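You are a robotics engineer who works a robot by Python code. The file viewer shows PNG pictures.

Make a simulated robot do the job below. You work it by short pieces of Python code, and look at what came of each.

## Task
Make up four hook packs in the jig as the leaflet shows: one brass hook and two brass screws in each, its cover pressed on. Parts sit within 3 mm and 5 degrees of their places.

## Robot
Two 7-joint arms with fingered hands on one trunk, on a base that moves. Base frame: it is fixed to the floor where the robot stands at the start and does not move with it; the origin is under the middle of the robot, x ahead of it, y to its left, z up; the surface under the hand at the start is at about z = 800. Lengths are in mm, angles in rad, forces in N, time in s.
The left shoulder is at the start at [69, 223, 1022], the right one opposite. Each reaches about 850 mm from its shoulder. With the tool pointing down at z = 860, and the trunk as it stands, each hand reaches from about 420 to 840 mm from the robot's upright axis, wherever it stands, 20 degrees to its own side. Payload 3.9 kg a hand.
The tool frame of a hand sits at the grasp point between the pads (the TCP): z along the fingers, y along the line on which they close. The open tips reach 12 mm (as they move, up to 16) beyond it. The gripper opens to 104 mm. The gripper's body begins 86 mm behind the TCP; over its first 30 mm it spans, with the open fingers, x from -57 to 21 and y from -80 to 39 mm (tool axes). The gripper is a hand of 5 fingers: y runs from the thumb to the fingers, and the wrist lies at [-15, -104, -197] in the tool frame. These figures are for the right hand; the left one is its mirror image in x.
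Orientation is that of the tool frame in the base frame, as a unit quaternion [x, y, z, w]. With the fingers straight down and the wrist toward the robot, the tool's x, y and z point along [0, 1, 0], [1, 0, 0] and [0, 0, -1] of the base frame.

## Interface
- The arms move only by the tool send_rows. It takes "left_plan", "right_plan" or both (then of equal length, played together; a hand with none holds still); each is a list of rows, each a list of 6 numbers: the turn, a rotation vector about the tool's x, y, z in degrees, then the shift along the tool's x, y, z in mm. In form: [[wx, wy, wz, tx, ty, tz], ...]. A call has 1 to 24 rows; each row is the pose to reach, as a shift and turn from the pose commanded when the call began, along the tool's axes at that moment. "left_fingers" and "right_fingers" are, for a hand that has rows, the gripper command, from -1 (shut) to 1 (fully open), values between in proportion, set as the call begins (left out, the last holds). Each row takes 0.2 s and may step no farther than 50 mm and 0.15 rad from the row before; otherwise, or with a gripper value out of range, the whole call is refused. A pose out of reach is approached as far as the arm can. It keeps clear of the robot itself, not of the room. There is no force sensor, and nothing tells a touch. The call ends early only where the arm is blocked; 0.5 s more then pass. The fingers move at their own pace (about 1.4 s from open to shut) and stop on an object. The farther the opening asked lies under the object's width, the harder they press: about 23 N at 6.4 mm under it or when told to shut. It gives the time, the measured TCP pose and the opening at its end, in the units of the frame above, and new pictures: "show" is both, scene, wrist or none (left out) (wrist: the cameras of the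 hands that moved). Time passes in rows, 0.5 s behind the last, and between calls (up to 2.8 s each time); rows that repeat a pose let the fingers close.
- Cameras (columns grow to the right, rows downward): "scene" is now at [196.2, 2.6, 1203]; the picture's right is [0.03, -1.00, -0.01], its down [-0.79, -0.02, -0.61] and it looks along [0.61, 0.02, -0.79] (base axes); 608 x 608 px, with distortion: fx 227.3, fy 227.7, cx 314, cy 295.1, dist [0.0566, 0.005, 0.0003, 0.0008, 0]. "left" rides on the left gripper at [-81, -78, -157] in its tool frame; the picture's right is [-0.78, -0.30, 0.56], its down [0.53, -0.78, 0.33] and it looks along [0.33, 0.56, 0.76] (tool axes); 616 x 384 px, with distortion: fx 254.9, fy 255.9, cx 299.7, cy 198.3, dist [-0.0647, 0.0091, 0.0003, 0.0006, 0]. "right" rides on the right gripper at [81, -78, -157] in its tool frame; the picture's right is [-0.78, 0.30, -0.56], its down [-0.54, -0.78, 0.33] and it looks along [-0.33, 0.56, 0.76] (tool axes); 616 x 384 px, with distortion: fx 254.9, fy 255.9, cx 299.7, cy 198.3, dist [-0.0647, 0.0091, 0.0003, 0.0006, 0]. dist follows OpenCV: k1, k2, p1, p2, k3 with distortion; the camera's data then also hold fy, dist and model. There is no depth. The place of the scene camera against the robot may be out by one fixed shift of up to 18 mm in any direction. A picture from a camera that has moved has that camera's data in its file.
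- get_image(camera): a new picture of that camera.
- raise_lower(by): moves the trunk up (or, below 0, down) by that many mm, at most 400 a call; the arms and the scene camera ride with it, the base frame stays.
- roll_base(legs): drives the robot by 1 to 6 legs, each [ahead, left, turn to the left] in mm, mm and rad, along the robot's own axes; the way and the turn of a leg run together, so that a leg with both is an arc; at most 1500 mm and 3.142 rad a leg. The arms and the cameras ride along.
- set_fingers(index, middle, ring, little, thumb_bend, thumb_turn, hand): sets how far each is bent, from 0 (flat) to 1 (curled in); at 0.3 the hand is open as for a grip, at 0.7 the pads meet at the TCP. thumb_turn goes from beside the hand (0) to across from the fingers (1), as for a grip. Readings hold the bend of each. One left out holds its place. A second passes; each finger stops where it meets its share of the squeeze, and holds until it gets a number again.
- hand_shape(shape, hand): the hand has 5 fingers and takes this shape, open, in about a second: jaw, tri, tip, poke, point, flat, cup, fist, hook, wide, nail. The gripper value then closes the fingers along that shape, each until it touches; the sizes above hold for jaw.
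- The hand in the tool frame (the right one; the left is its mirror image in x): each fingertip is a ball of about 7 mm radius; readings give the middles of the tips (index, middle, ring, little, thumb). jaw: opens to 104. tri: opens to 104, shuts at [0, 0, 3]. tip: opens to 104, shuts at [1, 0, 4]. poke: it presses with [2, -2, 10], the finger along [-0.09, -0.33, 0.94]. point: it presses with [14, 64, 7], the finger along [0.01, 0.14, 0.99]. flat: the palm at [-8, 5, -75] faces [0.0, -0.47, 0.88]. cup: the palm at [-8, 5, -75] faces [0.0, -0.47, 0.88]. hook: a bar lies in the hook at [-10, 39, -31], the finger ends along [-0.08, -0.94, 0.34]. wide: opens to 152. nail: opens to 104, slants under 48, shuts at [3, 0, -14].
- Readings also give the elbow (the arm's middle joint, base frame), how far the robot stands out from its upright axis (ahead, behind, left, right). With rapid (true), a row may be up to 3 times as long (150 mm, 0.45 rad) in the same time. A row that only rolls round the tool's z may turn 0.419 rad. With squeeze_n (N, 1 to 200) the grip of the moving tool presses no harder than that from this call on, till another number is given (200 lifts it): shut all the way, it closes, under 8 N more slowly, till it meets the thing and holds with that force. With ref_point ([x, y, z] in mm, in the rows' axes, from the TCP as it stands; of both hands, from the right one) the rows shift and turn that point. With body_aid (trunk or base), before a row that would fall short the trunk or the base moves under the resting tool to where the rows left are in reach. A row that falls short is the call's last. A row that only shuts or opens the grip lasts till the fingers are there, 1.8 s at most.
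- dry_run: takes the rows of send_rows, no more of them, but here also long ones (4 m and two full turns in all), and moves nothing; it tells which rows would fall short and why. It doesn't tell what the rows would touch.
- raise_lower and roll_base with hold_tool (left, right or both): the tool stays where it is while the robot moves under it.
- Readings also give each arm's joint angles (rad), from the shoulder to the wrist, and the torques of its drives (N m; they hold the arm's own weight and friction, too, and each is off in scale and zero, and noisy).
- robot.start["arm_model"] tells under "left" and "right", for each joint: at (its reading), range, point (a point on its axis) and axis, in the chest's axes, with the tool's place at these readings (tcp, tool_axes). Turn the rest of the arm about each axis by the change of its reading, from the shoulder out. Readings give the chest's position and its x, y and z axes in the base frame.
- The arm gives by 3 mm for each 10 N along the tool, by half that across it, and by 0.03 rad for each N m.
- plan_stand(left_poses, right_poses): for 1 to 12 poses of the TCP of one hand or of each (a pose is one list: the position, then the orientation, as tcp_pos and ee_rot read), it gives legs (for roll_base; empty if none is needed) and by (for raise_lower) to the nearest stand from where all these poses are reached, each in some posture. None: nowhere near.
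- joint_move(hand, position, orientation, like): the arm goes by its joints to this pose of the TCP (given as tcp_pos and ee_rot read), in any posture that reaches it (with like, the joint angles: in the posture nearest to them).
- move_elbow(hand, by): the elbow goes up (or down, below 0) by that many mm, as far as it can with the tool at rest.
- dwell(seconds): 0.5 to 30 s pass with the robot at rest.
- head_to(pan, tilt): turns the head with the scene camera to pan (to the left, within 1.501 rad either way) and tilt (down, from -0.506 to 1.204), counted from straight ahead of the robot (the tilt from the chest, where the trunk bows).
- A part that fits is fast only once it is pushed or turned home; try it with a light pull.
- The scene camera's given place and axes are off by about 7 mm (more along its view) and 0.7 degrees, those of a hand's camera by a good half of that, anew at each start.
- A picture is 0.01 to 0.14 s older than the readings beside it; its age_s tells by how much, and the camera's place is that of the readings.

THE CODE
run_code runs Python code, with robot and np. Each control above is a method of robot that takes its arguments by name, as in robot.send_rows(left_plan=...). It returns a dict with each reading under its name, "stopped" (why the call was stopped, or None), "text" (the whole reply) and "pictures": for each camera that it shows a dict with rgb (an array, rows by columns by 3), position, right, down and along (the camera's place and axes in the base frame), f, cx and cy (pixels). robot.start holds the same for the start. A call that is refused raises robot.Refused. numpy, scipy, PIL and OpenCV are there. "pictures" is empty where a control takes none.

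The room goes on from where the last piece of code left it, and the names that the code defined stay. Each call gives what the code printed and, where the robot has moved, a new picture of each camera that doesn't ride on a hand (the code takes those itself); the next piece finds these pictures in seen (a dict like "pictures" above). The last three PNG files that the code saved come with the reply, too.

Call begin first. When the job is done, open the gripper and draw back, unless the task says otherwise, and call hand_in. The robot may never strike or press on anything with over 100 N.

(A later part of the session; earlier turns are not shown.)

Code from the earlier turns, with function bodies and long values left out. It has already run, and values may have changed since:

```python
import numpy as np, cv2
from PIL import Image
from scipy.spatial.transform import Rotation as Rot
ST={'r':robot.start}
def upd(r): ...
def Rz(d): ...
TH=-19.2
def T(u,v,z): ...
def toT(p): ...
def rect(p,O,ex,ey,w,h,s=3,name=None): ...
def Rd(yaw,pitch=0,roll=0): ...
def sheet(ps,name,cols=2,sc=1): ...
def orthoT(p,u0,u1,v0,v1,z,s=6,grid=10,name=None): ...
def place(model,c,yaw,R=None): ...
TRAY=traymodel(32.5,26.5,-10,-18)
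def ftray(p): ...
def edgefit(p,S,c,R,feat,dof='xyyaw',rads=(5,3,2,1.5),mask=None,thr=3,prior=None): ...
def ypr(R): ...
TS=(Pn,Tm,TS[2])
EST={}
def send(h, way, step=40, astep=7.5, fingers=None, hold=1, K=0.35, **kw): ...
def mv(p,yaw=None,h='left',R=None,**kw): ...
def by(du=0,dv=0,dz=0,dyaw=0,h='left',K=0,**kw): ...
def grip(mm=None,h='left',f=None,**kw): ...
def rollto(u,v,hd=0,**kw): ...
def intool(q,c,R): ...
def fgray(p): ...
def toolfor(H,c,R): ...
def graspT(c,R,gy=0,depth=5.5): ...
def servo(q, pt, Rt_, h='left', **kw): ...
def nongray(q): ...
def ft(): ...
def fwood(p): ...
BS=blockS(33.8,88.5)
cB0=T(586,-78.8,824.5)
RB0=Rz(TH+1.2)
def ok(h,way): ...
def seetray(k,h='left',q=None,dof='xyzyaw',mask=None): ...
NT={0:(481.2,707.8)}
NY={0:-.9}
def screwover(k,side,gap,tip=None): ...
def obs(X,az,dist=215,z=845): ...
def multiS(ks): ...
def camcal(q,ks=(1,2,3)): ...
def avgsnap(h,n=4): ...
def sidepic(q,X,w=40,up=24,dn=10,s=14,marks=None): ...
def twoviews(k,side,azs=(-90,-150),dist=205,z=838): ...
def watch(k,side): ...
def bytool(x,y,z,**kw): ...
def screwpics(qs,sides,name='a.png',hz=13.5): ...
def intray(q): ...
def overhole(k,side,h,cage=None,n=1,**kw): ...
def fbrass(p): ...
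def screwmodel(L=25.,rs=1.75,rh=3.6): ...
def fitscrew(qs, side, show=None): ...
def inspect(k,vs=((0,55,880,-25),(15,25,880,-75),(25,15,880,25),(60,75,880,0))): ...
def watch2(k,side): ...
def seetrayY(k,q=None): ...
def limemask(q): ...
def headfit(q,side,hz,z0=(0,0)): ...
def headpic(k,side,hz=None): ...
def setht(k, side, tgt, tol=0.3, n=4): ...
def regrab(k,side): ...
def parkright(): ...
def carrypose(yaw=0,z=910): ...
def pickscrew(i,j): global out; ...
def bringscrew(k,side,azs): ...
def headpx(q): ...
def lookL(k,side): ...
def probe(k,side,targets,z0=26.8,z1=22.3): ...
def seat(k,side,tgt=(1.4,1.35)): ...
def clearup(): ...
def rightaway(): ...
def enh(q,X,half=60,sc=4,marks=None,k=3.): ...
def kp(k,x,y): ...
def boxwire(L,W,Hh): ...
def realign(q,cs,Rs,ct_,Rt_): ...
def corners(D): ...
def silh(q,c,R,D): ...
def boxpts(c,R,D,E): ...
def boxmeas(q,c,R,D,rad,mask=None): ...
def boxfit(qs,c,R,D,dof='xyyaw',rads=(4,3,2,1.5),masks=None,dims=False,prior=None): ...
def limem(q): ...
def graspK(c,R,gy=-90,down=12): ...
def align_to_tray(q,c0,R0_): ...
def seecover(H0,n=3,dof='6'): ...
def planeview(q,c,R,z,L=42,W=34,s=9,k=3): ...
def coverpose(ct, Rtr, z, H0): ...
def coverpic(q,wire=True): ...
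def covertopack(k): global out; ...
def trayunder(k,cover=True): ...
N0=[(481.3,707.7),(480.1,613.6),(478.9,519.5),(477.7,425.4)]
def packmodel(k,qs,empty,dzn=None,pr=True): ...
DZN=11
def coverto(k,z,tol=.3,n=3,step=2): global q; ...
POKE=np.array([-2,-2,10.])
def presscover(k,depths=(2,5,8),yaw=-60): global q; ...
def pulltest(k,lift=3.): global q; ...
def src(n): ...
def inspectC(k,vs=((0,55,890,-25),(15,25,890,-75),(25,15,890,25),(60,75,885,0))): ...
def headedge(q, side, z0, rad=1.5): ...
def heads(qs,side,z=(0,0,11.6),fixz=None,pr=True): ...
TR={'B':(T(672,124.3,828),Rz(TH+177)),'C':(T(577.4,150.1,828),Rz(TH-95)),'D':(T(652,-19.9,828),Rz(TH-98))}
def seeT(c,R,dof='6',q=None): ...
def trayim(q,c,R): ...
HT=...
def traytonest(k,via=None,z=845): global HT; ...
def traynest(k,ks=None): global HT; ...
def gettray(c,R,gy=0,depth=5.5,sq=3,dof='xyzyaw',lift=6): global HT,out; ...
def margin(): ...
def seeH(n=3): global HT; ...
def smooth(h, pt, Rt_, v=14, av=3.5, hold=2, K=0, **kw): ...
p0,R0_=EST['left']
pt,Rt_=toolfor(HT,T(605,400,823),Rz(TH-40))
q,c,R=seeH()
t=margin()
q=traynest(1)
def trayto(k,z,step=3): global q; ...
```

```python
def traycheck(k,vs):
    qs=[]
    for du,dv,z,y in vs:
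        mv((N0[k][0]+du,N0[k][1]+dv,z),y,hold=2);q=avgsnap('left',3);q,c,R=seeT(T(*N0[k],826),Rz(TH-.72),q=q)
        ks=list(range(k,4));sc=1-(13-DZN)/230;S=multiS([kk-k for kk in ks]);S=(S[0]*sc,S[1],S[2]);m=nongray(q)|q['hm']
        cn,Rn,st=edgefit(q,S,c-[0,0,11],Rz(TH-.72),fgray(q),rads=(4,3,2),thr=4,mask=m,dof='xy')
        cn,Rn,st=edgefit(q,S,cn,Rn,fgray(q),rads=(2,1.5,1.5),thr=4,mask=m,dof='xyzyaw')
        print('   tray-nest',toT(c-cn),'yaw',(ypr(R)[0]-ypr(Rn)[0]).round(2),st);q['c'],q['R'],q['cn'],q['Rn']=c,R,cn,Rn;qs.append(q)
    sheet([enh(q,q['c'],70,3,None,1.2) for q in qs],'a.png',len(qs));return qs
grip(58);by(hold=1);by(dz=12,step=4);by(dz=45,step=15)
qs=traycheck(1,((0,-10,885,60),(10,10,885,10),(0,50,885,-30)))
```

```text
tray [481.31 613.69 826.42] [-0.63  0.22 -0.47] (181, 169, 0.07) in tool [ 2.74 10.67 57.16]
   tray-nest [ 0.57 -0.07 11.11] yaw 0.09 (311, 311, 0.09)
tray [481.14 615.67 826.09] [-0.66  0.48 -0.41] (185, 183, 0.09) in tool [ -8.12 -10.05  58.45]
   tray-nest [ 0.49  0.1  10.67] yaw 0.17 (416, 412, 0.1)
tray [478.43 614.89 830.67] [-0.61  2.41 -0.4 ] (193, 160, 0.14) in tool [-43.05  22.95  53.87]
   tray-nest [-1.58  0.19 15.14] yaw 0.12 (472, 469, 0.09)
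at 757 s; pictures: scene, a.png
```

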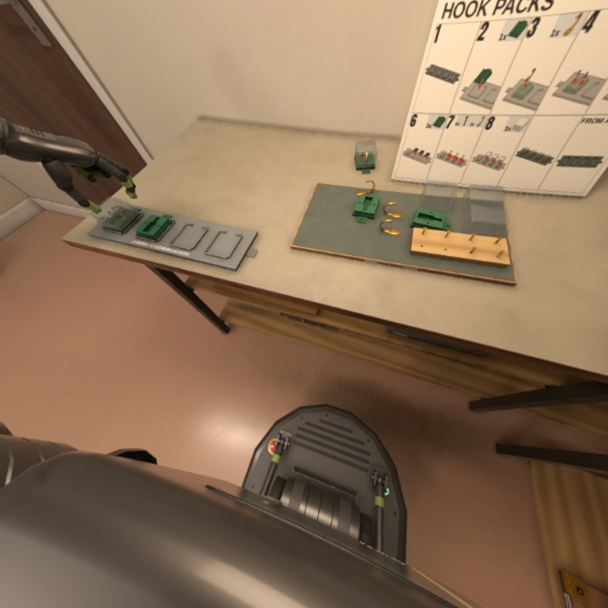

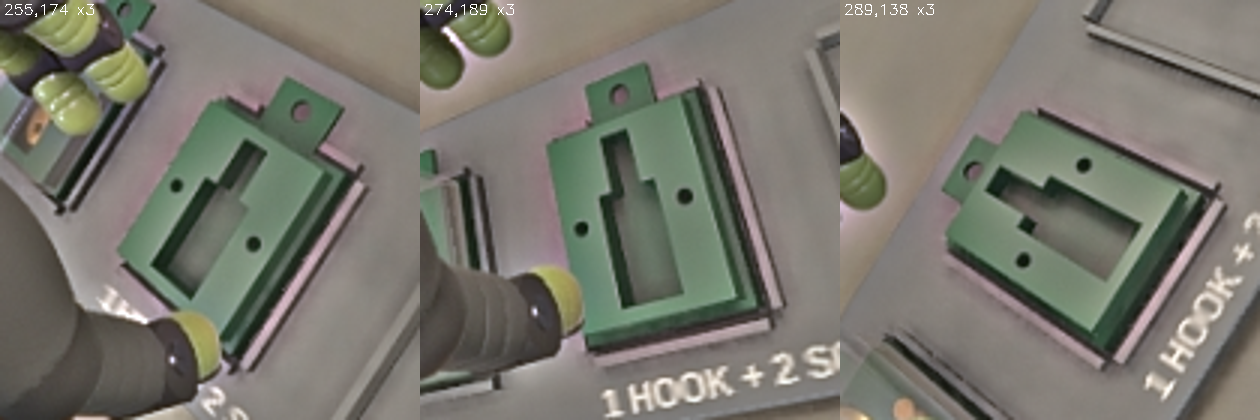

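```python
print(type(NT),NT,NY)
NT=dict(NT) if isinstance(NT,dict) else {i:v for i,v in enumerate(NT)};NY=dict(NY) if isinstance(NY,dict) else {i:v for i,v in enumerate(NY)}
NT[1]=(480.6,613.6);NY[1]=-.62
mv((600,480,900),-30);grip(72);q=avgsnap('left',2);print(ft())
def profile(q,x):
    im=rect(q,q['tcp']+q['Rt']@[x,-80,-70],q['Rt'][:,1],q['Rt'][:,2],160,90,6);im=(255*(im/255.)**.6).astype(np.uint8);ov=im.copy()
    for a in range(0,161,10): cv2.line(ov,(a*6,0),(a*6,540),(0,255,255),1);cv2.putText(im,str(a-80),(a*6+2,12),0,.4,(255,255,255),1)
    for a in range(0,91,10): cv2.line(ov,(0,a*6),(960,a*6),(0,255,255),1);cv2.putText(im,str(a-70),(2,a*6-2),0,.4,(255,255,255),1)
    return cv2.addWeighted(im,.75,ov,.25,0)
sheet([profile(q,-9),profile(q,0)],'a.png',1)
rollto(15,-40);SV=[]
for (u,v,z,y) in ((640,60,930,-30),(680,-10,925,-30),(680,-60,925,10),(640,-30,925,-80)):
    if ok('left',[(T(u,v,z),Rd(y))]): mv((u,v,z),y,hold=2);q=avgsnap('left',4);SV.append(q)
sheet(SV,'b.png',2)
```

```text
<class 'dict'> {0: (481.4, 707.5)} {0: -0.75}
[[ -8.9  42.    4.1]
 [  7.7  42.6   3.6]
 [ 24.9  -6.7 -55. ]
 [ 35.3  -8.2 -62.4]
 [  0.9 -44.1   3.2]]
base [ 13.6  -40.27  -0.34]
at 771 s; pictures: scene, a.png, b.png
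```

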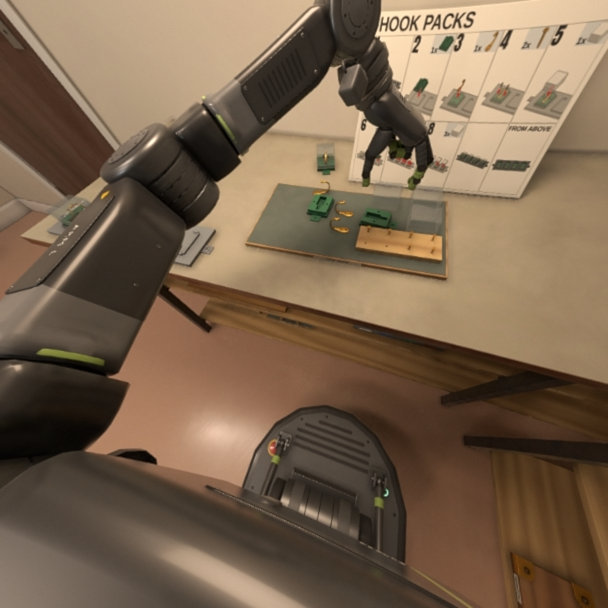

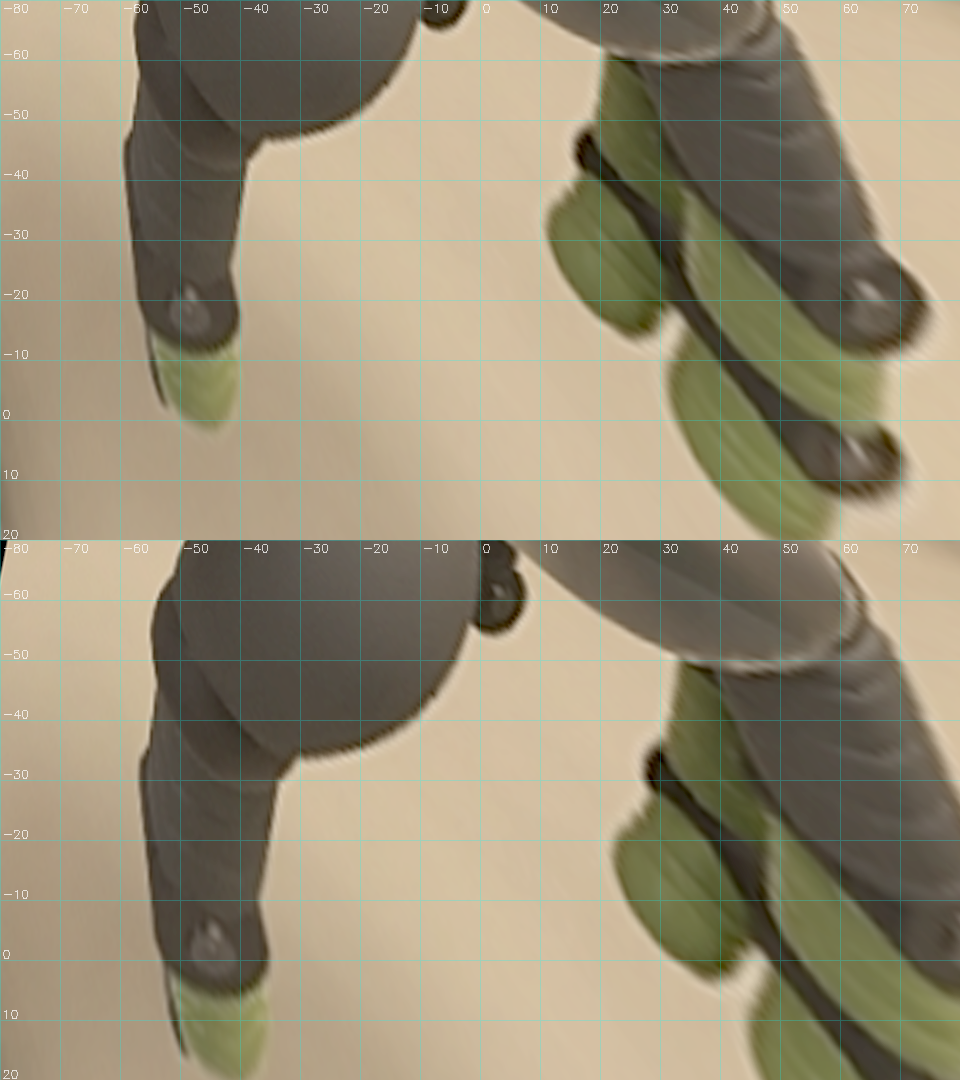

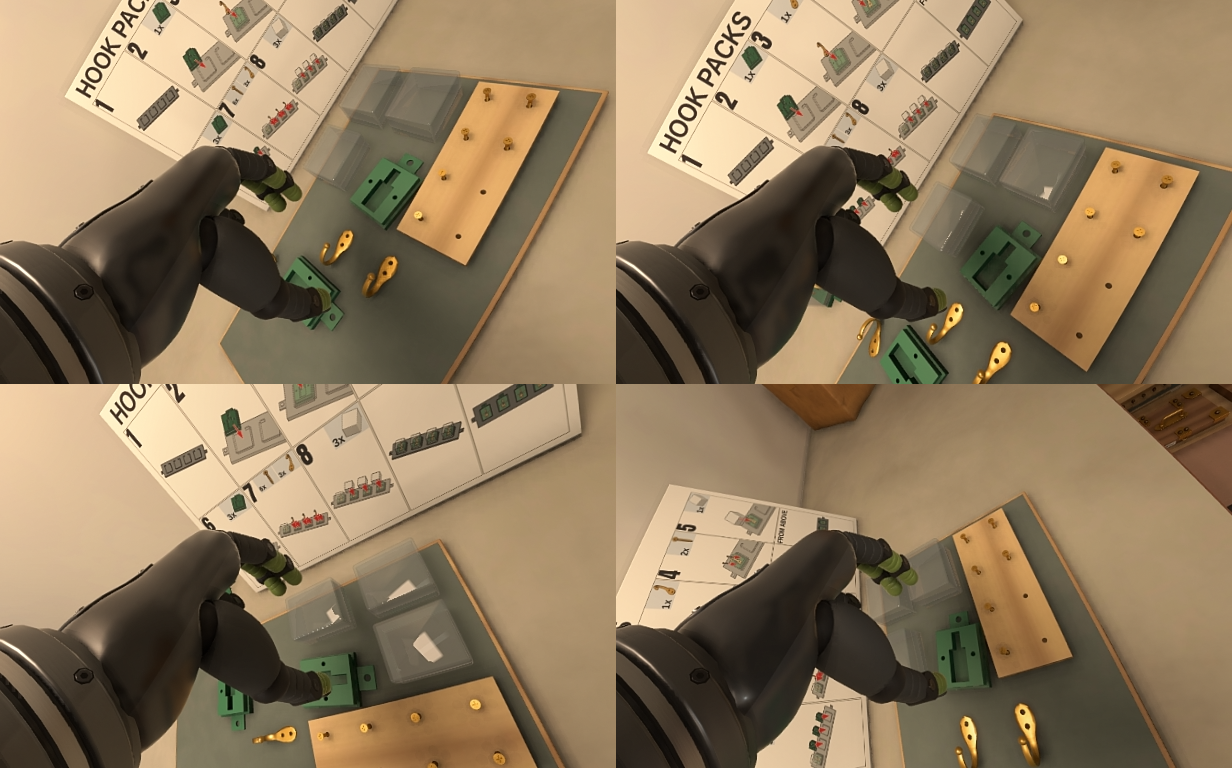

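```python
cD,RD_=TR['D'];SA=[]
for q in SV:
    m=limem(q)
    c,R,st=edgefit(q,TS,cD,RD_,ftray(q),dof='xy',mask=m,rads=(7,5,3));c,R,st=edgefit(q,TS,c,R,ftray(q),dof='xyyaw',rads=(2,1.5),mask=m)
    cb,Rb,st2=edgefit(q,BS,cB0,RB0,fwood(q),dof='xyyaw',thr=10,mask=m,rads=(7,5,3,2,1.5))
    print('D',toT(c),ypr(R)[0].round(1),st,'block',toT(cb),ypr(Rb)[0].round(2),st2,'D-block',toT(c-cb))
    SA.append(realign(q,cb,Rb,cB0,RB0))
def enhq(q,k=3.):
    f=q.get('f32',q['rgb'].astype(np.float32));g=np.log(f+10);m=cv2.GaussianBlur(g,(0,0),8);q2=dict(q);q2['rgb']=np.clip(np.exp(4.9+(m-4.9)*.4+(g-m)*k),0,255).astype(np.uint8);return q2
orthoT(enhq(SA[1]),600,790,-180,40,848.7,s=4,name='a.png');orthoT(enhq(SA[2]),600,790,-180,40,848.7,s=4,name='b.png')
```

```text
D [651.64 -21.21 828.  ] -98.2 (194, 193, 0.05) block [585.21 -80.14 824.5 ] 1.22 (152, 152, 0.13) D-block [66.43 58.93  3.5 ]
D [651.73 -20.76 828.  ] -98.3 (178, 173, 0.07) block [585.08 -79.52 824.5 ] 1.23 (120, 101, 0.18) D-block [66.65 58.76  3.5 ]
D [651.78 -21.39 828.  ] -98.1 (130, 127, 0.1) block [585.34 -79.69 824.5 ] 1.16 (40, 40, 0.04) D-block [66.44 58.31  3.5 ]
D [651.46 -21.49 828.  ] -98.2 (178, 178, 0.07) block [584.89 -80.84 824.5 ] 1.36 (115, 103, 0.13) D-block [66.57 59.35  3.5 ]
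at 771 s; pictures: a.png, b.png
```

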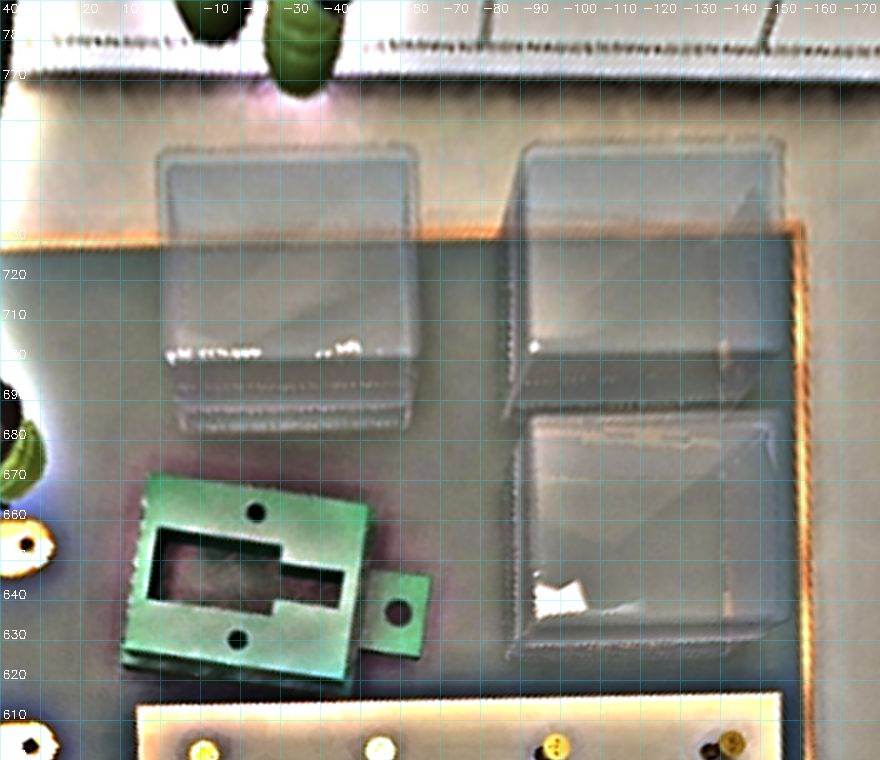

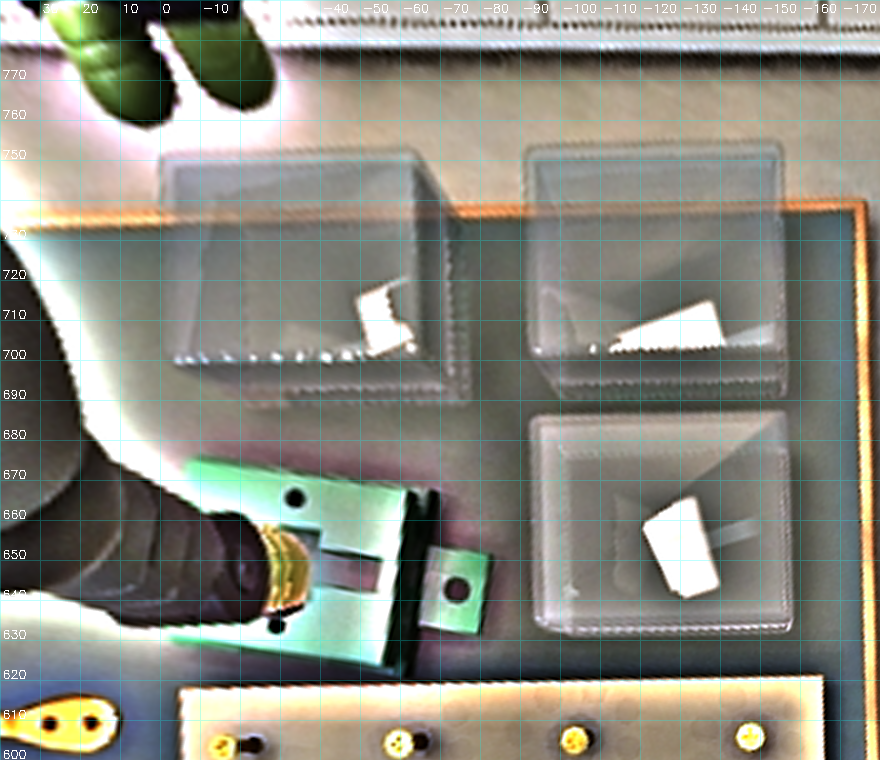

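```python
KC={1:(726.8,-31.8),2:(728.3,-123),3:(659.5,-124.8)};TR['D']=(T(652.4,-20,828),Rz(TH-98.2))
carrypose(0,920);rollto(15,90);upd(robot.hand_shape(shape='poke',hand='left'));print(ft())
c,R=TR['B'];Rt_=Rd(-20)
send('left',[(c+R@[-9,0,50]-Rt_@POKE,Rt_)],hold=2)
q,c,R=seeT(c,R,'xyzyaw');servo(q,c+R@[-8,0,8]-Rt_@POKE,Rt_,step=12,hold=2)
q,c,R=seeT(c,R,'xyzyaw');print('tip in tray',(q['tcp']+q['Rt']@ft()[0]-c)@R)
Image.fromarray(enh(q,c,100,4,place(TRAY[:4],c,0,R),1.2)).save('a.png')
```

```text
base [18.81 94.97  0.06]
[[ -1.2   2.7   3.7]
 [  8.6  -4.7 -42.5]
 [ 25.3  -7.3 -51.8]
 [ 38.6  -9.3 -57.5]
 [ -9.1   1.7 -39.3]]
tray [672.49 122.69 827.8 ] [177.03  -0.     0.  ] (185, 183, 0.09) in tool [-5.4  -9.98 58.96]
tray [672.34 123.74 828.21] [177.16  -0.     0.  ] (145, 144, 0.08) in tool [ -4.04 -10.62  17.68]
tip in tray [-11.17   2.69  14.14]
at 781 s; pictures: scene, a.png
```

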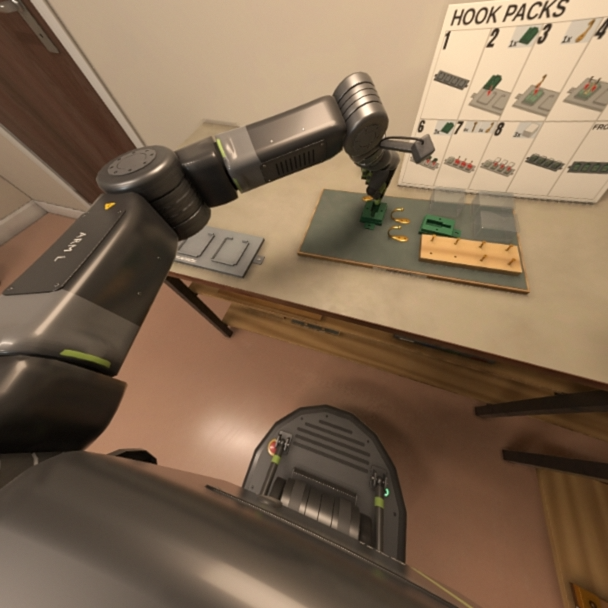

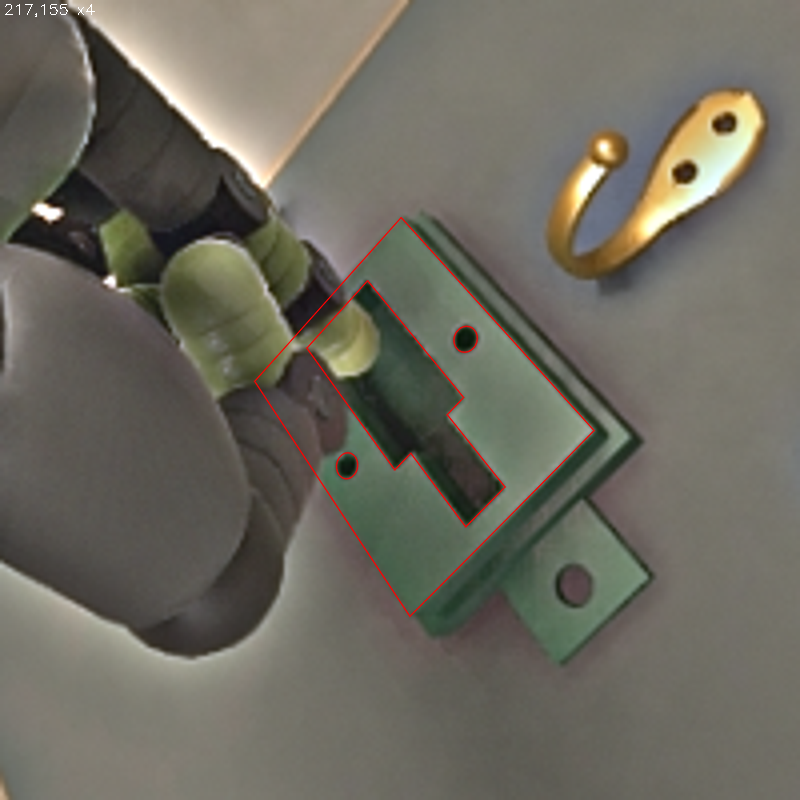

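```python
tp=np.array([-1.2,2.5,3.7])
servo(q,c+R@[-7,0,10]-Rt_@tp,Rt_,step=5,hold=2);q,c,R=seeT(c,R,'xyzyaw');print('tip in tray',(q['tcp']+q['Rt']@tp-c)@R)
servo(q,c+R@[-7,0,-1.2]-Rt_@tp,Rt_,step=4,hold=2);q,c,R=seeT(c,R,'xyzyaw');print('tip in tray',(q['tcp']+q['Rt']@tp-c)@R)
out=[enh(q,c,100,2,place(TRAY[:4],c,0,R),1.2)]
for d,lag in (((-25,12),(8,-3)),((-30,20),(0,0)),((-35,25),(0,0))):
    p0,R0_=EST['left'];smooth('left',p0+T(*d,0),R0_,v=7)
    q,c,R=seeT(c+T(d[0]+lag[0],d[1]+lag[1],0),R,'xyzyaw');print('tip in tray',(q['tcp']+q['Rt']@tp-c)@R);out.append(enh(q,c,100,2,place(TRAY[:4],c,0,R),1.2))
sheet(out,'a.png',2)
```

```text
tray [673.02 123.47 827.92] [177.17  -0.     0.  ] (123, 123, 0.07) in tool [-4.2  -4.48 13.64]
tip in tray [-7.5  -0.83  9.98]
tray [671.88 123.95 828.47] [177.12  -0.     0.  ] (94, 94, 0.07) in tool [-2.61 -4.57  1.96]
tip in tray [-7.16  0.71 -1.77]
tray [652.13 133.11 827.69] [178.36  -0.     0.  ] (99, 98, 0.06) in tool [-2.58  2.94  2.24]
tip in tray [-0.   -1.45 -1.46]
tray [624.12 153.09 828.7 ] [178.16  -0.     0.  ] (100, 100, 0.06) in tool [-2.55  2.99  3.08]
tip in tray [ 0.04 -1.44 -0.62]
tray [587.86 178.28 828.22] [177.87  -0.     0.  ] (99, 98, 0.06) in tool [-2.7   2.85  2.28]
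tip in tray [-0.12 -1.54 -1.42]
at 790 s; pictures: scene, a.png
```

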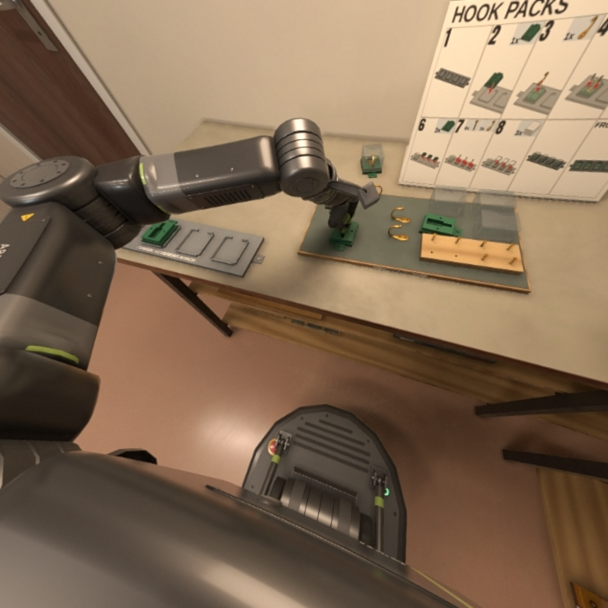

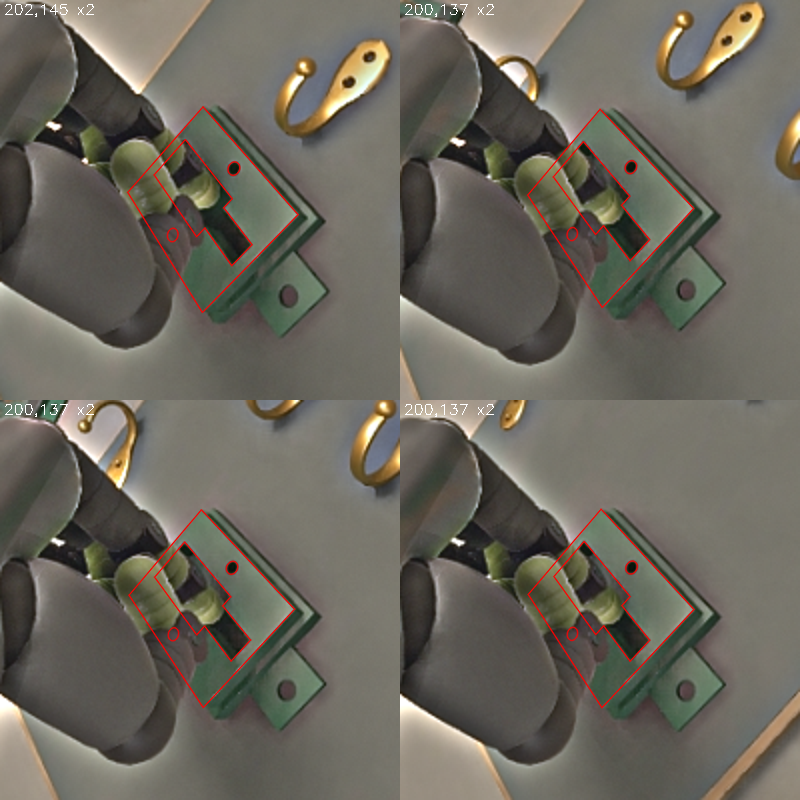

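```python
by(du=5,dv=-1,step=3);by(dz=14,step=5);by(dz=45,step=15)
upd(robot.hand_shape(shape='tri',hand='left'));grip(64)
mv((590,180,890),-92)
q,c,R=gettray(c,R,90,depth=5.2,lift=7)
```

```text
tray [587.24 181.17 827.86] [177.85  -0.     0.  ] (164, 164, 0.1) in tool [ 0.95 -2.2  39.03]
tray [586.46 179.57 828.05] [177.82  -0.     0.  ] (148, 148, 0.09) in tool [-2.1  -0.83 13.7 ]
tray [586.33 179.86 828.11] [177.82  -0.     0.  ] (135, 134, 0.09) in tool [-0.28  0.   -1.17]
tray [587.3  179.69 827.82] [177.8  -0.    0. ] (132, 132, 0.07) in tool [ 0.44 -0.42 -1.28]
closed 47.7 [[-8.9, 30.6, 3.6], [8.3, 29.6, 4.5], [-0.4, -32.9, 3.5]]
tray [587.03 180.89 828.3 ] [178.08   0.4   -0.56] (112, 111, 0.07) in tool [ 0.42 -1.86 -1.41]
   tips in tray [[9.4, 32.5, -4.5], [-7.8, 31.5, -5.5], [0.8, -31.0, -5.3]] w 47.7
tray [586.57 180.23 832.84] [178.45   0.86  -1.5 ] (114, 113, 0.08) in tool [-0.09 -1.11  0.06]
   tips in tray [[9.2, 31.7, -2.4], [-8.0, 30.9, -3.6], [0.6, -29.8, -4.2]] w 45.6
at 805 s; pictures: scene, a.png
```

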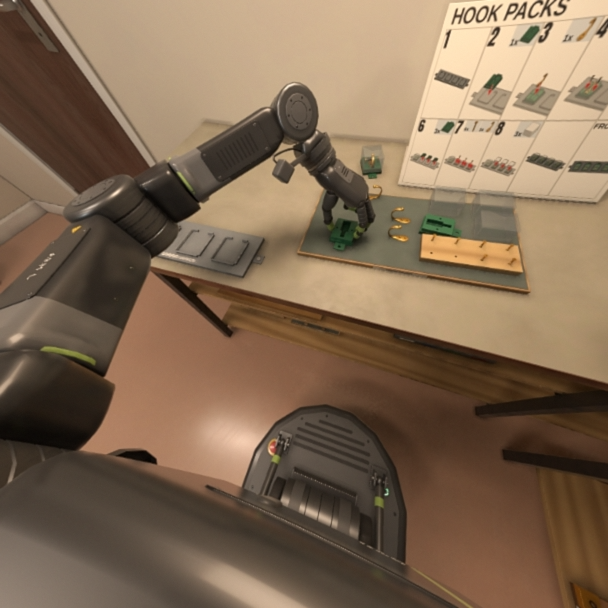

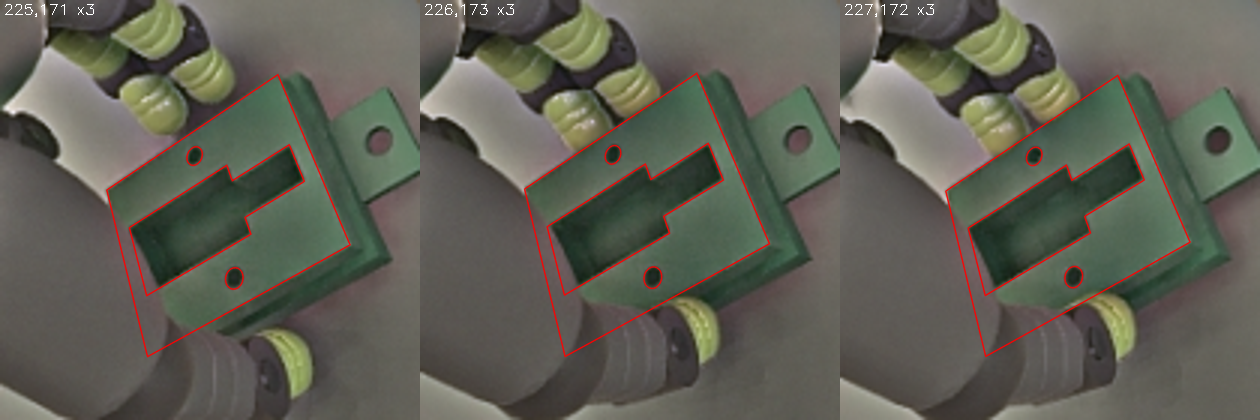

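```python
def holdok(w):
    t=margin();assert t[:,2].mean()<-1.7 and ST['r']['left_gripper_width']>w,'shallow'
W=[toolfor(HT,T(615,345,834),Rz(TH-100)),toolfor(HT,T(612,352,823),Rz(TH-95)),toolfor(HT,T(600,N0[2][1],823),Rz(TH-.72)),toolfor(HT,T(595,N0[2][1],838),Rz(TH-.72)),toolfor(HT,T(*N0[2],838),Rz(TH-.72))]
assert ok('left',W)
smooth('left',*W[0],v=16,av=4.5,hold=0);smooth('left',*W[1],v=6,hold=1);q,c,R=seeH();holdok(43)
smooth('left',*W[2],v=16,av=4.5,hold=1);q,c,R=seeH();holdok(43)
smooth('left',*W[3],v=6,hold=0);smooth('left',*W[4])
q=traynest(2);margin();Image.fromarray(q['im']).save('a.png')
```

```text
DRY: left hand would fall short: row 3, 4, 5 (row 3: joint 6 at its end (1 is at the shoulder); short by 91.0 mm and 2.513 rad; another posture of the arm reaches the last pose; with body_aid the robot looks for a place from which the rows are in reach)
Traceback (most recent call last):
  File "code121", line 4, in <module>
    assert ok('left',W)
           ~~^^^^^^^^^^
AssertionError
at 805 s; pictures: scene
```

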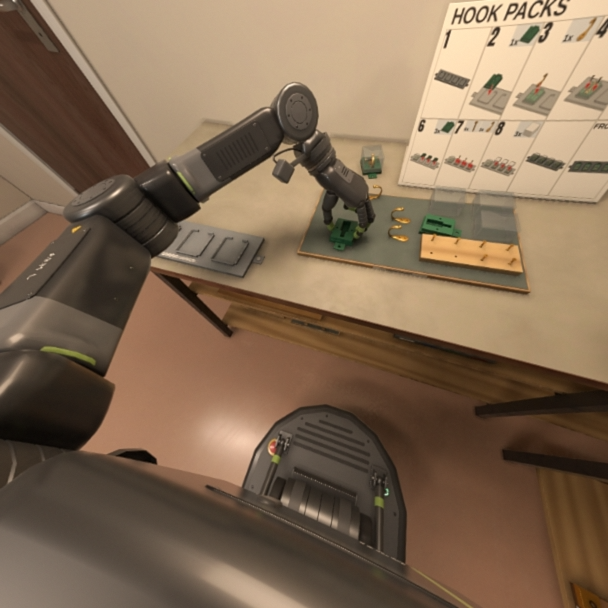

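```python
print(ST['r']['left_joint angles'],[j['range'] for j in robot.start['arm_model']['left']['joints']] if 'joints' in robot.start['arm_model']['left'] else robot.start['arm_model']['left'])
def WW(l): return [toolfor(HT,T(u,v,z),Rz(TH+y)) for u,v,z,y in l]
for l in ([(615,345,834,-100),(605,346,823,-78),(605,400,823,-40),(590,519,823,-.7),(479,519,838,-.7)],
          [(615,345,834,-130),(615,352,823,-125),(620,519,823,-90),(600,519,823,-.7),(479,519,838,-.7)],
          [(615,345,834,-130),(615,352,823,-125),(620,519,823,-90),(600,600,823,-.7),(479,519,838,-.7)],
          [(615,345,834,-100),(640,346,823,-78),(640,400,823,-.7),(590,425,823,-.7),(479,425,838,-.7)]):
    print(ok('left',WW(l)))
```

```text
[1.571, 0.534, -1.232, 1.316, 1.845, -1.332, -0.89] {'at': [1.98339, 0.82065, -0.87685, 1.98776, 1.42698, -2.01184, 1.03044], 'range': [[-1.15192, 2.96706], [-0.40143, 2.56563], [-2.56563, 2.56563], [0.03491, 2.51327], [-2.86234, 2.86234], [-2.00713, 2.00713], [-3.00197, 3.00197]], 'point': [[37.7, 153.6, 0.3], [37.7, 223.2, 0.3], [99.0, 295.1, 27.3], [247.2, 452.4, 106.5], [259.0, 386.5, 179.2], [255.4, 227.0, 309.0], [296.9, 227.0, 272.9]], 'axis': [[0.0, -1.0, 0.0001], [-0.403, 0.0001, 0.9152], [-0.6239, -0.7316, -0.2746], [0.738, -0.4361, -0.515], [0.0177, 0.7754, -0.6313], [-0.5618, -0.5146, -0.6477], [-0.7554, 0.0, 0.6552]], 'slides': [False, False, False, False, False, False, False], 'tcp': [398.7, 212.0, 137.9], 'tool_axes': [[0.0, 1.0, -0.0001], [0.9779, 0.0001, 0.209], [0.209, -0.0001, -0.9779]]}
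DRY: left hand would fall short: row 4, 5 (row 4: joint 6 at its end (1 is at the shoulder); short by 54.0 mm and 2.513 rad; another posture of the arm reaches the last pose; with body_aid the robot looks for a place from which the rows are in reach)
False
DRY: left hand would fall short: row 4, 5 (row 4: joint 4 at its end (1 is at the shoulder); short by 12.0 mm and 3.107 rad; another posture of the arm reaches the last pose; with body_aid the robot looks for a place from which the rows are in reach)
False
DRY: left hand would fall short: row 4, 5 (row 4: the arm is stretched; short by 59.0 mm and 3.281 rad; another posture of the arm reaches the last pose; with body_aid the robot looks for a place from which the rows are in reach)
False
DRY: left hand would fall short: row 3, 4, 5 (row 3: joint 4 at its end (1 is at the shoulder); short by 31.0 mm and 2.74 rad; another posture of the arm reaches the last pose; with body_aid the robot looks for a place from which the rows are in reach)
False
at 805 s; pictures: scene
```

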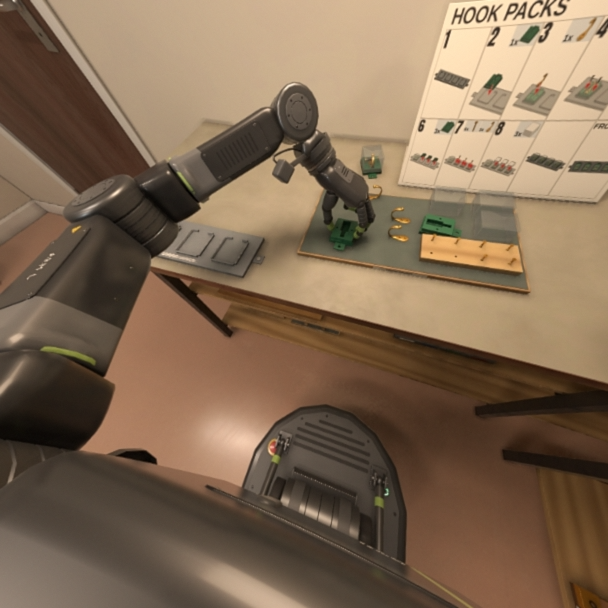

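```python
assert ok('left',W[:2])
smooth('left',*W[0],v=16,av=4.5,hold=0);smooth('left',*W[1],v=6,hold=1);q,c,R=seeH();holdok(43)
W=[None,None]+WW([(600,N0[2][1],823,-.72),(595,N0[2][1],838,-.72),(*N0[2],838,-.72)])
assert ok('left',W[2:])
smooth('left',*W[2],v=16,av=4.5,hold=1);q,c,R=seeH();holdok(43)
smooth('left',*W[3],v=6,hold=0);smooth('left',*W[4])
q=traynest(2);margin();Image.fromarray(q['im']).save('a.png')
```

```text
tray [612.98 352.11 821.97] [-94.78   0.68   0.27] (115, 114, 0.07) in tool [ 0.32 -0.73  0.85]
   tips in tray [[9.6, 31.3, -1.5], [-7.6, 30.5, -2.9], [1.0, -30.2, -3.5]] w 45.6
   tips in tray [[9.6, 31.3, -1.5], [-7.6, 30.5, -2.9], [1.0, -30.2, -3.5]] w 45.6
tray [598.79 517.64 822.8 ] [-0.36 -3.11  1.06] (112, 108, 0.05) in tool [ 0.79 -1.2   1.05]
   tips in tray [[8.9, 29.9, -2.7], [-7.6, 30.6, -3.0], [0.7, -31.0, -2.4]] w 45.0
   tips in tray [[8.9, 29.9, -2.7], [-7.6, 30.6, -3.0], [0.7, -31.0, -2.4]] w 45.0
tray [478.06 518.66 836.54] [-0.2  -3.23  0.26] (111, 107, 0.05) in tool [ 0.48 -1.25  1.26]
nest [479.01 521.19 813.99] -0.84 (157, 155, 0.09) | tray-nest [-0.94 -2.53 22.55] bottom [ 0.07 -2.45  4.58] yaw 0.64 [ 29.4  29.2 -32.2]
   tips in tray [[10.1, 30.5, -2.8], [-7.7, 30.7, -2.3], [0.2, -30.9, -2.8]] w 44.7
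at 825 s; pictures: scene, a.png
```

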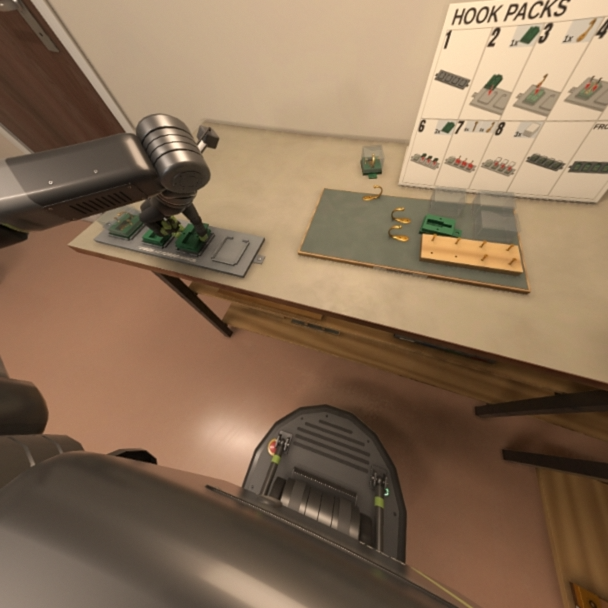

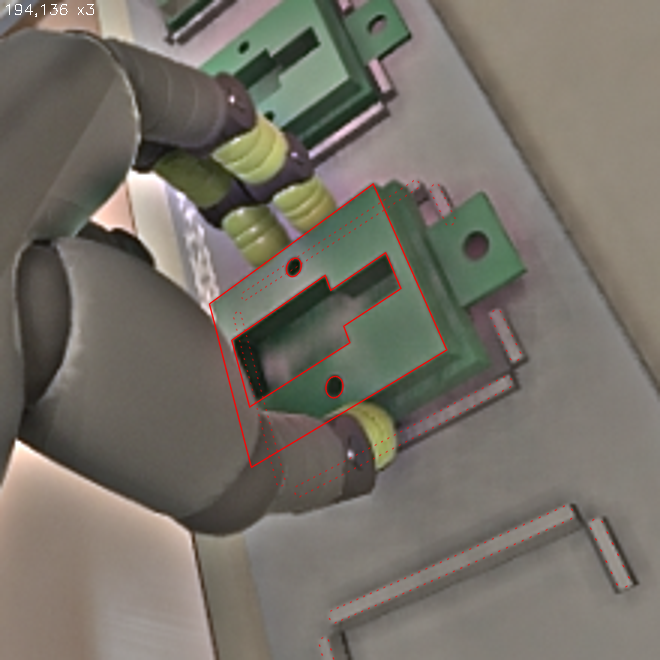

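```python
def traydown(k,w):
    trayto(k,20.5);trayto(k,19.5);trayto(k,14.5,2);trayto(k,10.7,2)
    e=toT(q['c']-q['cn']);Image.fromarray(q['im']).save('b.png')
    assert np.abs(e[:2]).max()<1.5 and e[2]<12.8,e
    grip(w);by(hold=1);by(dz=12,step=4);by(dz=45,step=15)
traydown(2,58)
qs=traycheck(2,((0,-10,885,60),(10,10,885,10)))
```

```text
tray [479.99 520.51 835.16] [-0.72 -0.23 -0.1 ] (110, 108, 0.05) in tool [ 0.58 -1.13  1.47]
nest [480.09 520.38 815.26] -0.72 (154, 151, 0.11) | tray-nest [-0.1   0.13 19.9 ] bottom [-0.03  0.1   1.9 ] yaw 0.0 [ 29.4  29.2 -32.2]
   tips in tray [[10.1, 30.4, -2.6], [-7.7, 30.5, -2.1], [0.4, -31.0, -2.6]] w 44.7
tray [481.04 520.83 832.93] [-0.88 -0.03  0.17] (111, 110, 0.06) in tool [ 0.7  -1.06  1.64]
nest [480.56 519.86 814.3 ] -0.68 (150, 149, 0.1) | tray-nest [ 0.49  0.97 18.63] bottom [0.5  1.03 0.63] yaw -0.2 [ 29.4  29.2 -32.2]
   tips in tray [[10.2, 30.4, -2.5], [-7.6, 30.4, -2.1], [0.5, -31.1, -2.0]] w 44.5
tray [479.14 519.26 830.4 ] [-1.89  1.64  0.09] (112, 109, 0.04) in tool [ 0.7  -1.18  1.07]
nest [479.7  519.58 815.19] -0.84 (149, 148, 0.11) | tray-nest [-0.55 -0.32 15.22] bottom [-1.07 -0.28 -2.77] yaw -1.05 [ 29.4  29.2 -30.7]
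   tips in tray [[9.7, 30.7, -2.8], [-8.1, 30.4, -2.9], [1.4, -29.5, -3.1]] w 44.3
tray [480.01 520.57 826.55] [-0.09  0.82 -0.37] (116, 115, 0.06) in tool [ 0.49 -1.05  0.99]
nest [480.25 520.44 816.16] -0.82 (127, 127, 0.12) | tray-nest [-0.24  0.12 10.4 ] bottom [-0.5   0.01 -7.6 ] yaw 0.73 [ 29.4  29.2 -32.5]
   tips in tray [[9.9, 30.4, -2.5], [-7.9, 30.4, -2.8], [0.6, -31.4, -2.5]] w 45.0
tray [479.5  519.69 826.12] [-0.53 -0.08 -0.34] (180, 174, 0.06) in tool [ 5.11 10.24 57.9 ]
   tray-nest [-0.13 -0.04 10.6 ] yaw 0.19 (276, 276, 0.09)
tray [479.21 519.61 826.23] [-0.49  0.11 -0.33] (185, 185, 0.08) in tool [ -7.57 -12.27  58.58]
   tray-nest [-0.04 -0.02 10.16] yaw 0.36 (297, 297, 0.08)
at 836 s; pictures: scene, b.png, a.png
```

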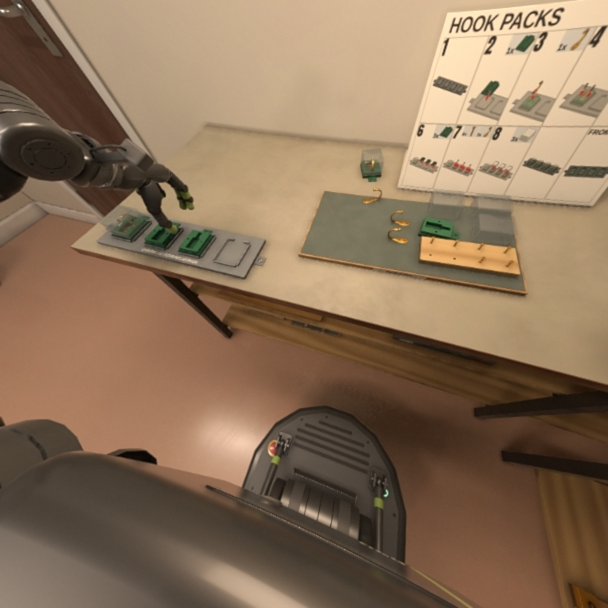

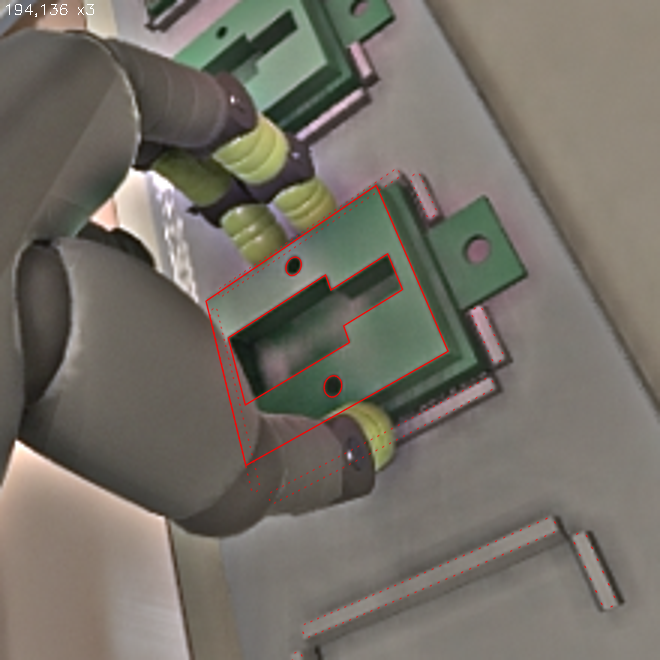

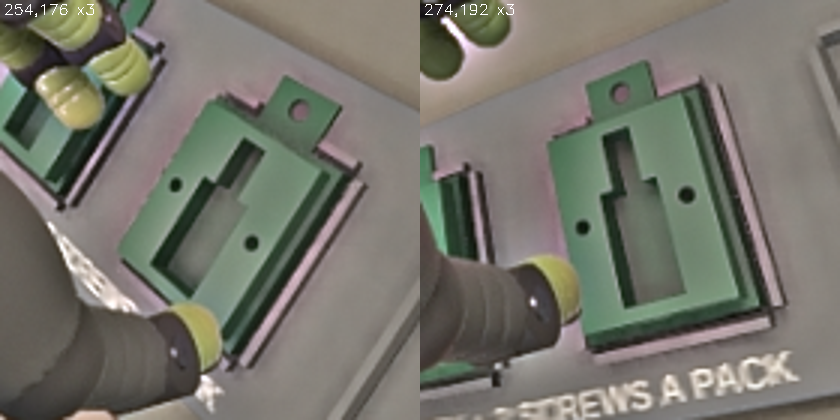

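```python
NT[2]=(478.8,519.5);NY[2]=-.5
carrypose(-60,910);rollto(25,-10)
c,R=TR['D'];grip(73);pt,Rt_=graspT(c,R,0,5.2)
assert ok('left',[(pt+[0,0,70],Rt_),(pt,Rt_)])
send('left',[(pt+[0,0,75],Rt_)]);send('left',[(pt+[0,0,45],Rt_)],step=15,hold=2)
q,c,R=seeT(c,R,'xyzyaw');pt,Rt_=graspT(c,R,0,5.2);servo(q,pt+[0,0,22],Rt_,step=8,hold=2);q,c,R=seeT(c,R,'xyzyaw')
Image.fromarray(enh(q,c,110,4,place(TRAY[:4],c,0,R),1.5)).save('a.png');print(ft())
```

```text
base [ 25.73 -10.63   0.01]
tray [651.38 -20.71 826.45] [-98.26  -0.     0.  ] (178, 178, 0.07) in tool [-0.39  1.45 43.67]
tray [652.37 -19.81 827.91] [-98.3  -0.    0. ] (161, 161, 0.08) in tool [ 0.04 -1.7  19.82]
[[ -8.2  43.3   3.7]
 [  9.6  42.9   3.4]
 [ 25.8  -6.9 -55.2]
 [ 36.9  -8.  -62.1]
 [  0.  -45.1   3.2]]
at 847 s; pictures: scene, a.png
```

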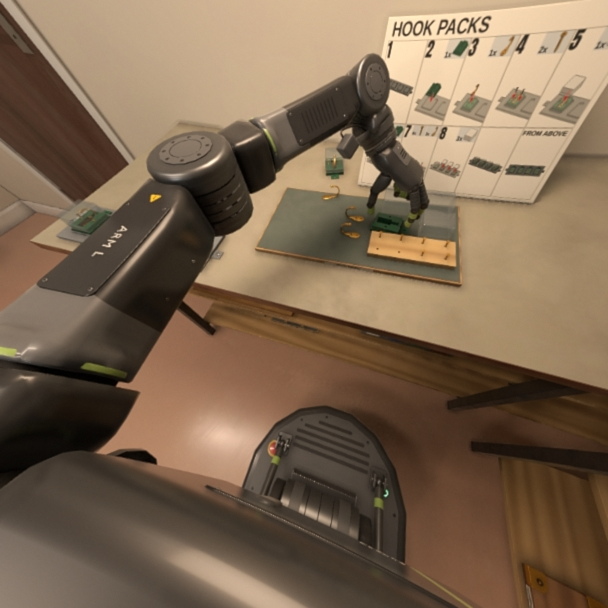

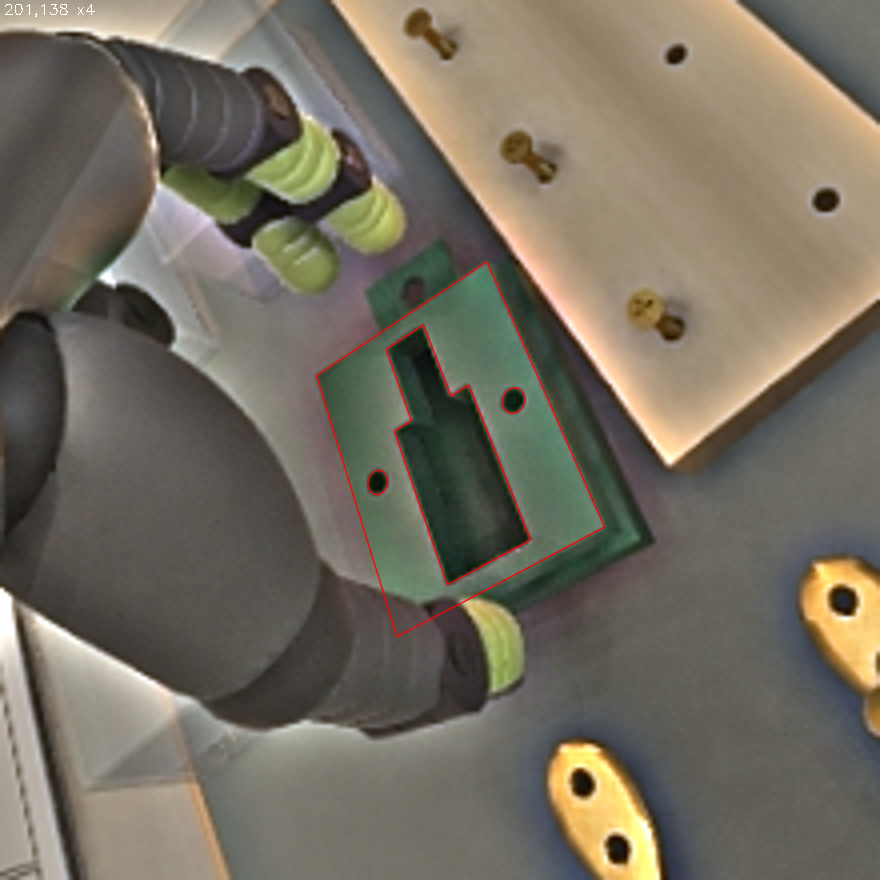

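```python
out=[]
for dz in (8,0,0):
    pt,Rt_=graspT(c,R,0,5.2);servo(q,pt+[0,0,dz],Rt_,step=6,hold=2);q,c,R=seeT(c,R,'xyzyaw')
out.append(trayim(q,c,R))
grip(f=-1,squeeze_n=3);by(hold=2);print('closed',ST['r']['left_gripper_width'])
q,c,R=seeT(c,R);HT=intool(q,c,R);out.append(trayim(q,c,R));margin()
by(dz=7,step=2,hold=2);q,c,R=seeH();upd(robot.dwell(seconds=1.5));q,c,R=seeH();out.append(trayim(q,c,R));sheet(out,'a.png',3)
```

```text
tray [650.45 -20.57 827.69] [-98.42  -0.     0.  ] (148, 148, 0.06) in tool [-0.19 -0.8   5.96]
tray [651.01 -19.98 827.34] [-98.3  -0.    0. ] (138, 137, 0.08) in tool [ 0.15  0.54 -1.11]
tray [651.56 -19.81 827.51] [-98.55  -0.     0.  ] (140, 140, 0.08) in tool [ 0.41 -0.57 -1.44]
closed 59.7
tray [650.65 -17.83 828.37] [-98.28   0.53  -0.26] (115, 115, 0.08) in tool [ 0.14 -2.76 -1.92]
   tips in tray [[38.5, -9.2, -5.5], [37.1, 8.6, -3.9], [-36.5, -0.2, -6.0]] w 59.7
tray [651.38 -19.73 831.75] [-98.32   1.31   0.72] (118, 118, 0.08) in tool [ 0.21 -2.39  0.54]
   tips in tray [[36.9, -9.4, -1.9], [36.1, 8.9, -2.7], [-36.1, 0.1, -3.1]] w 57.4
tray [651.32 -19.76 831.92] [-98.31   1.29   0.68] (118, 118, 0.08) in tool [ 0.18 -2.42  0.5 ]
   tips in tray [[36.9, -9.3, -2.0], [36.1, 9.0, -2.7], [-36.0, 0.1, -3.2]] w 57.4
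at 855 s; pictures: scene, a.png
```

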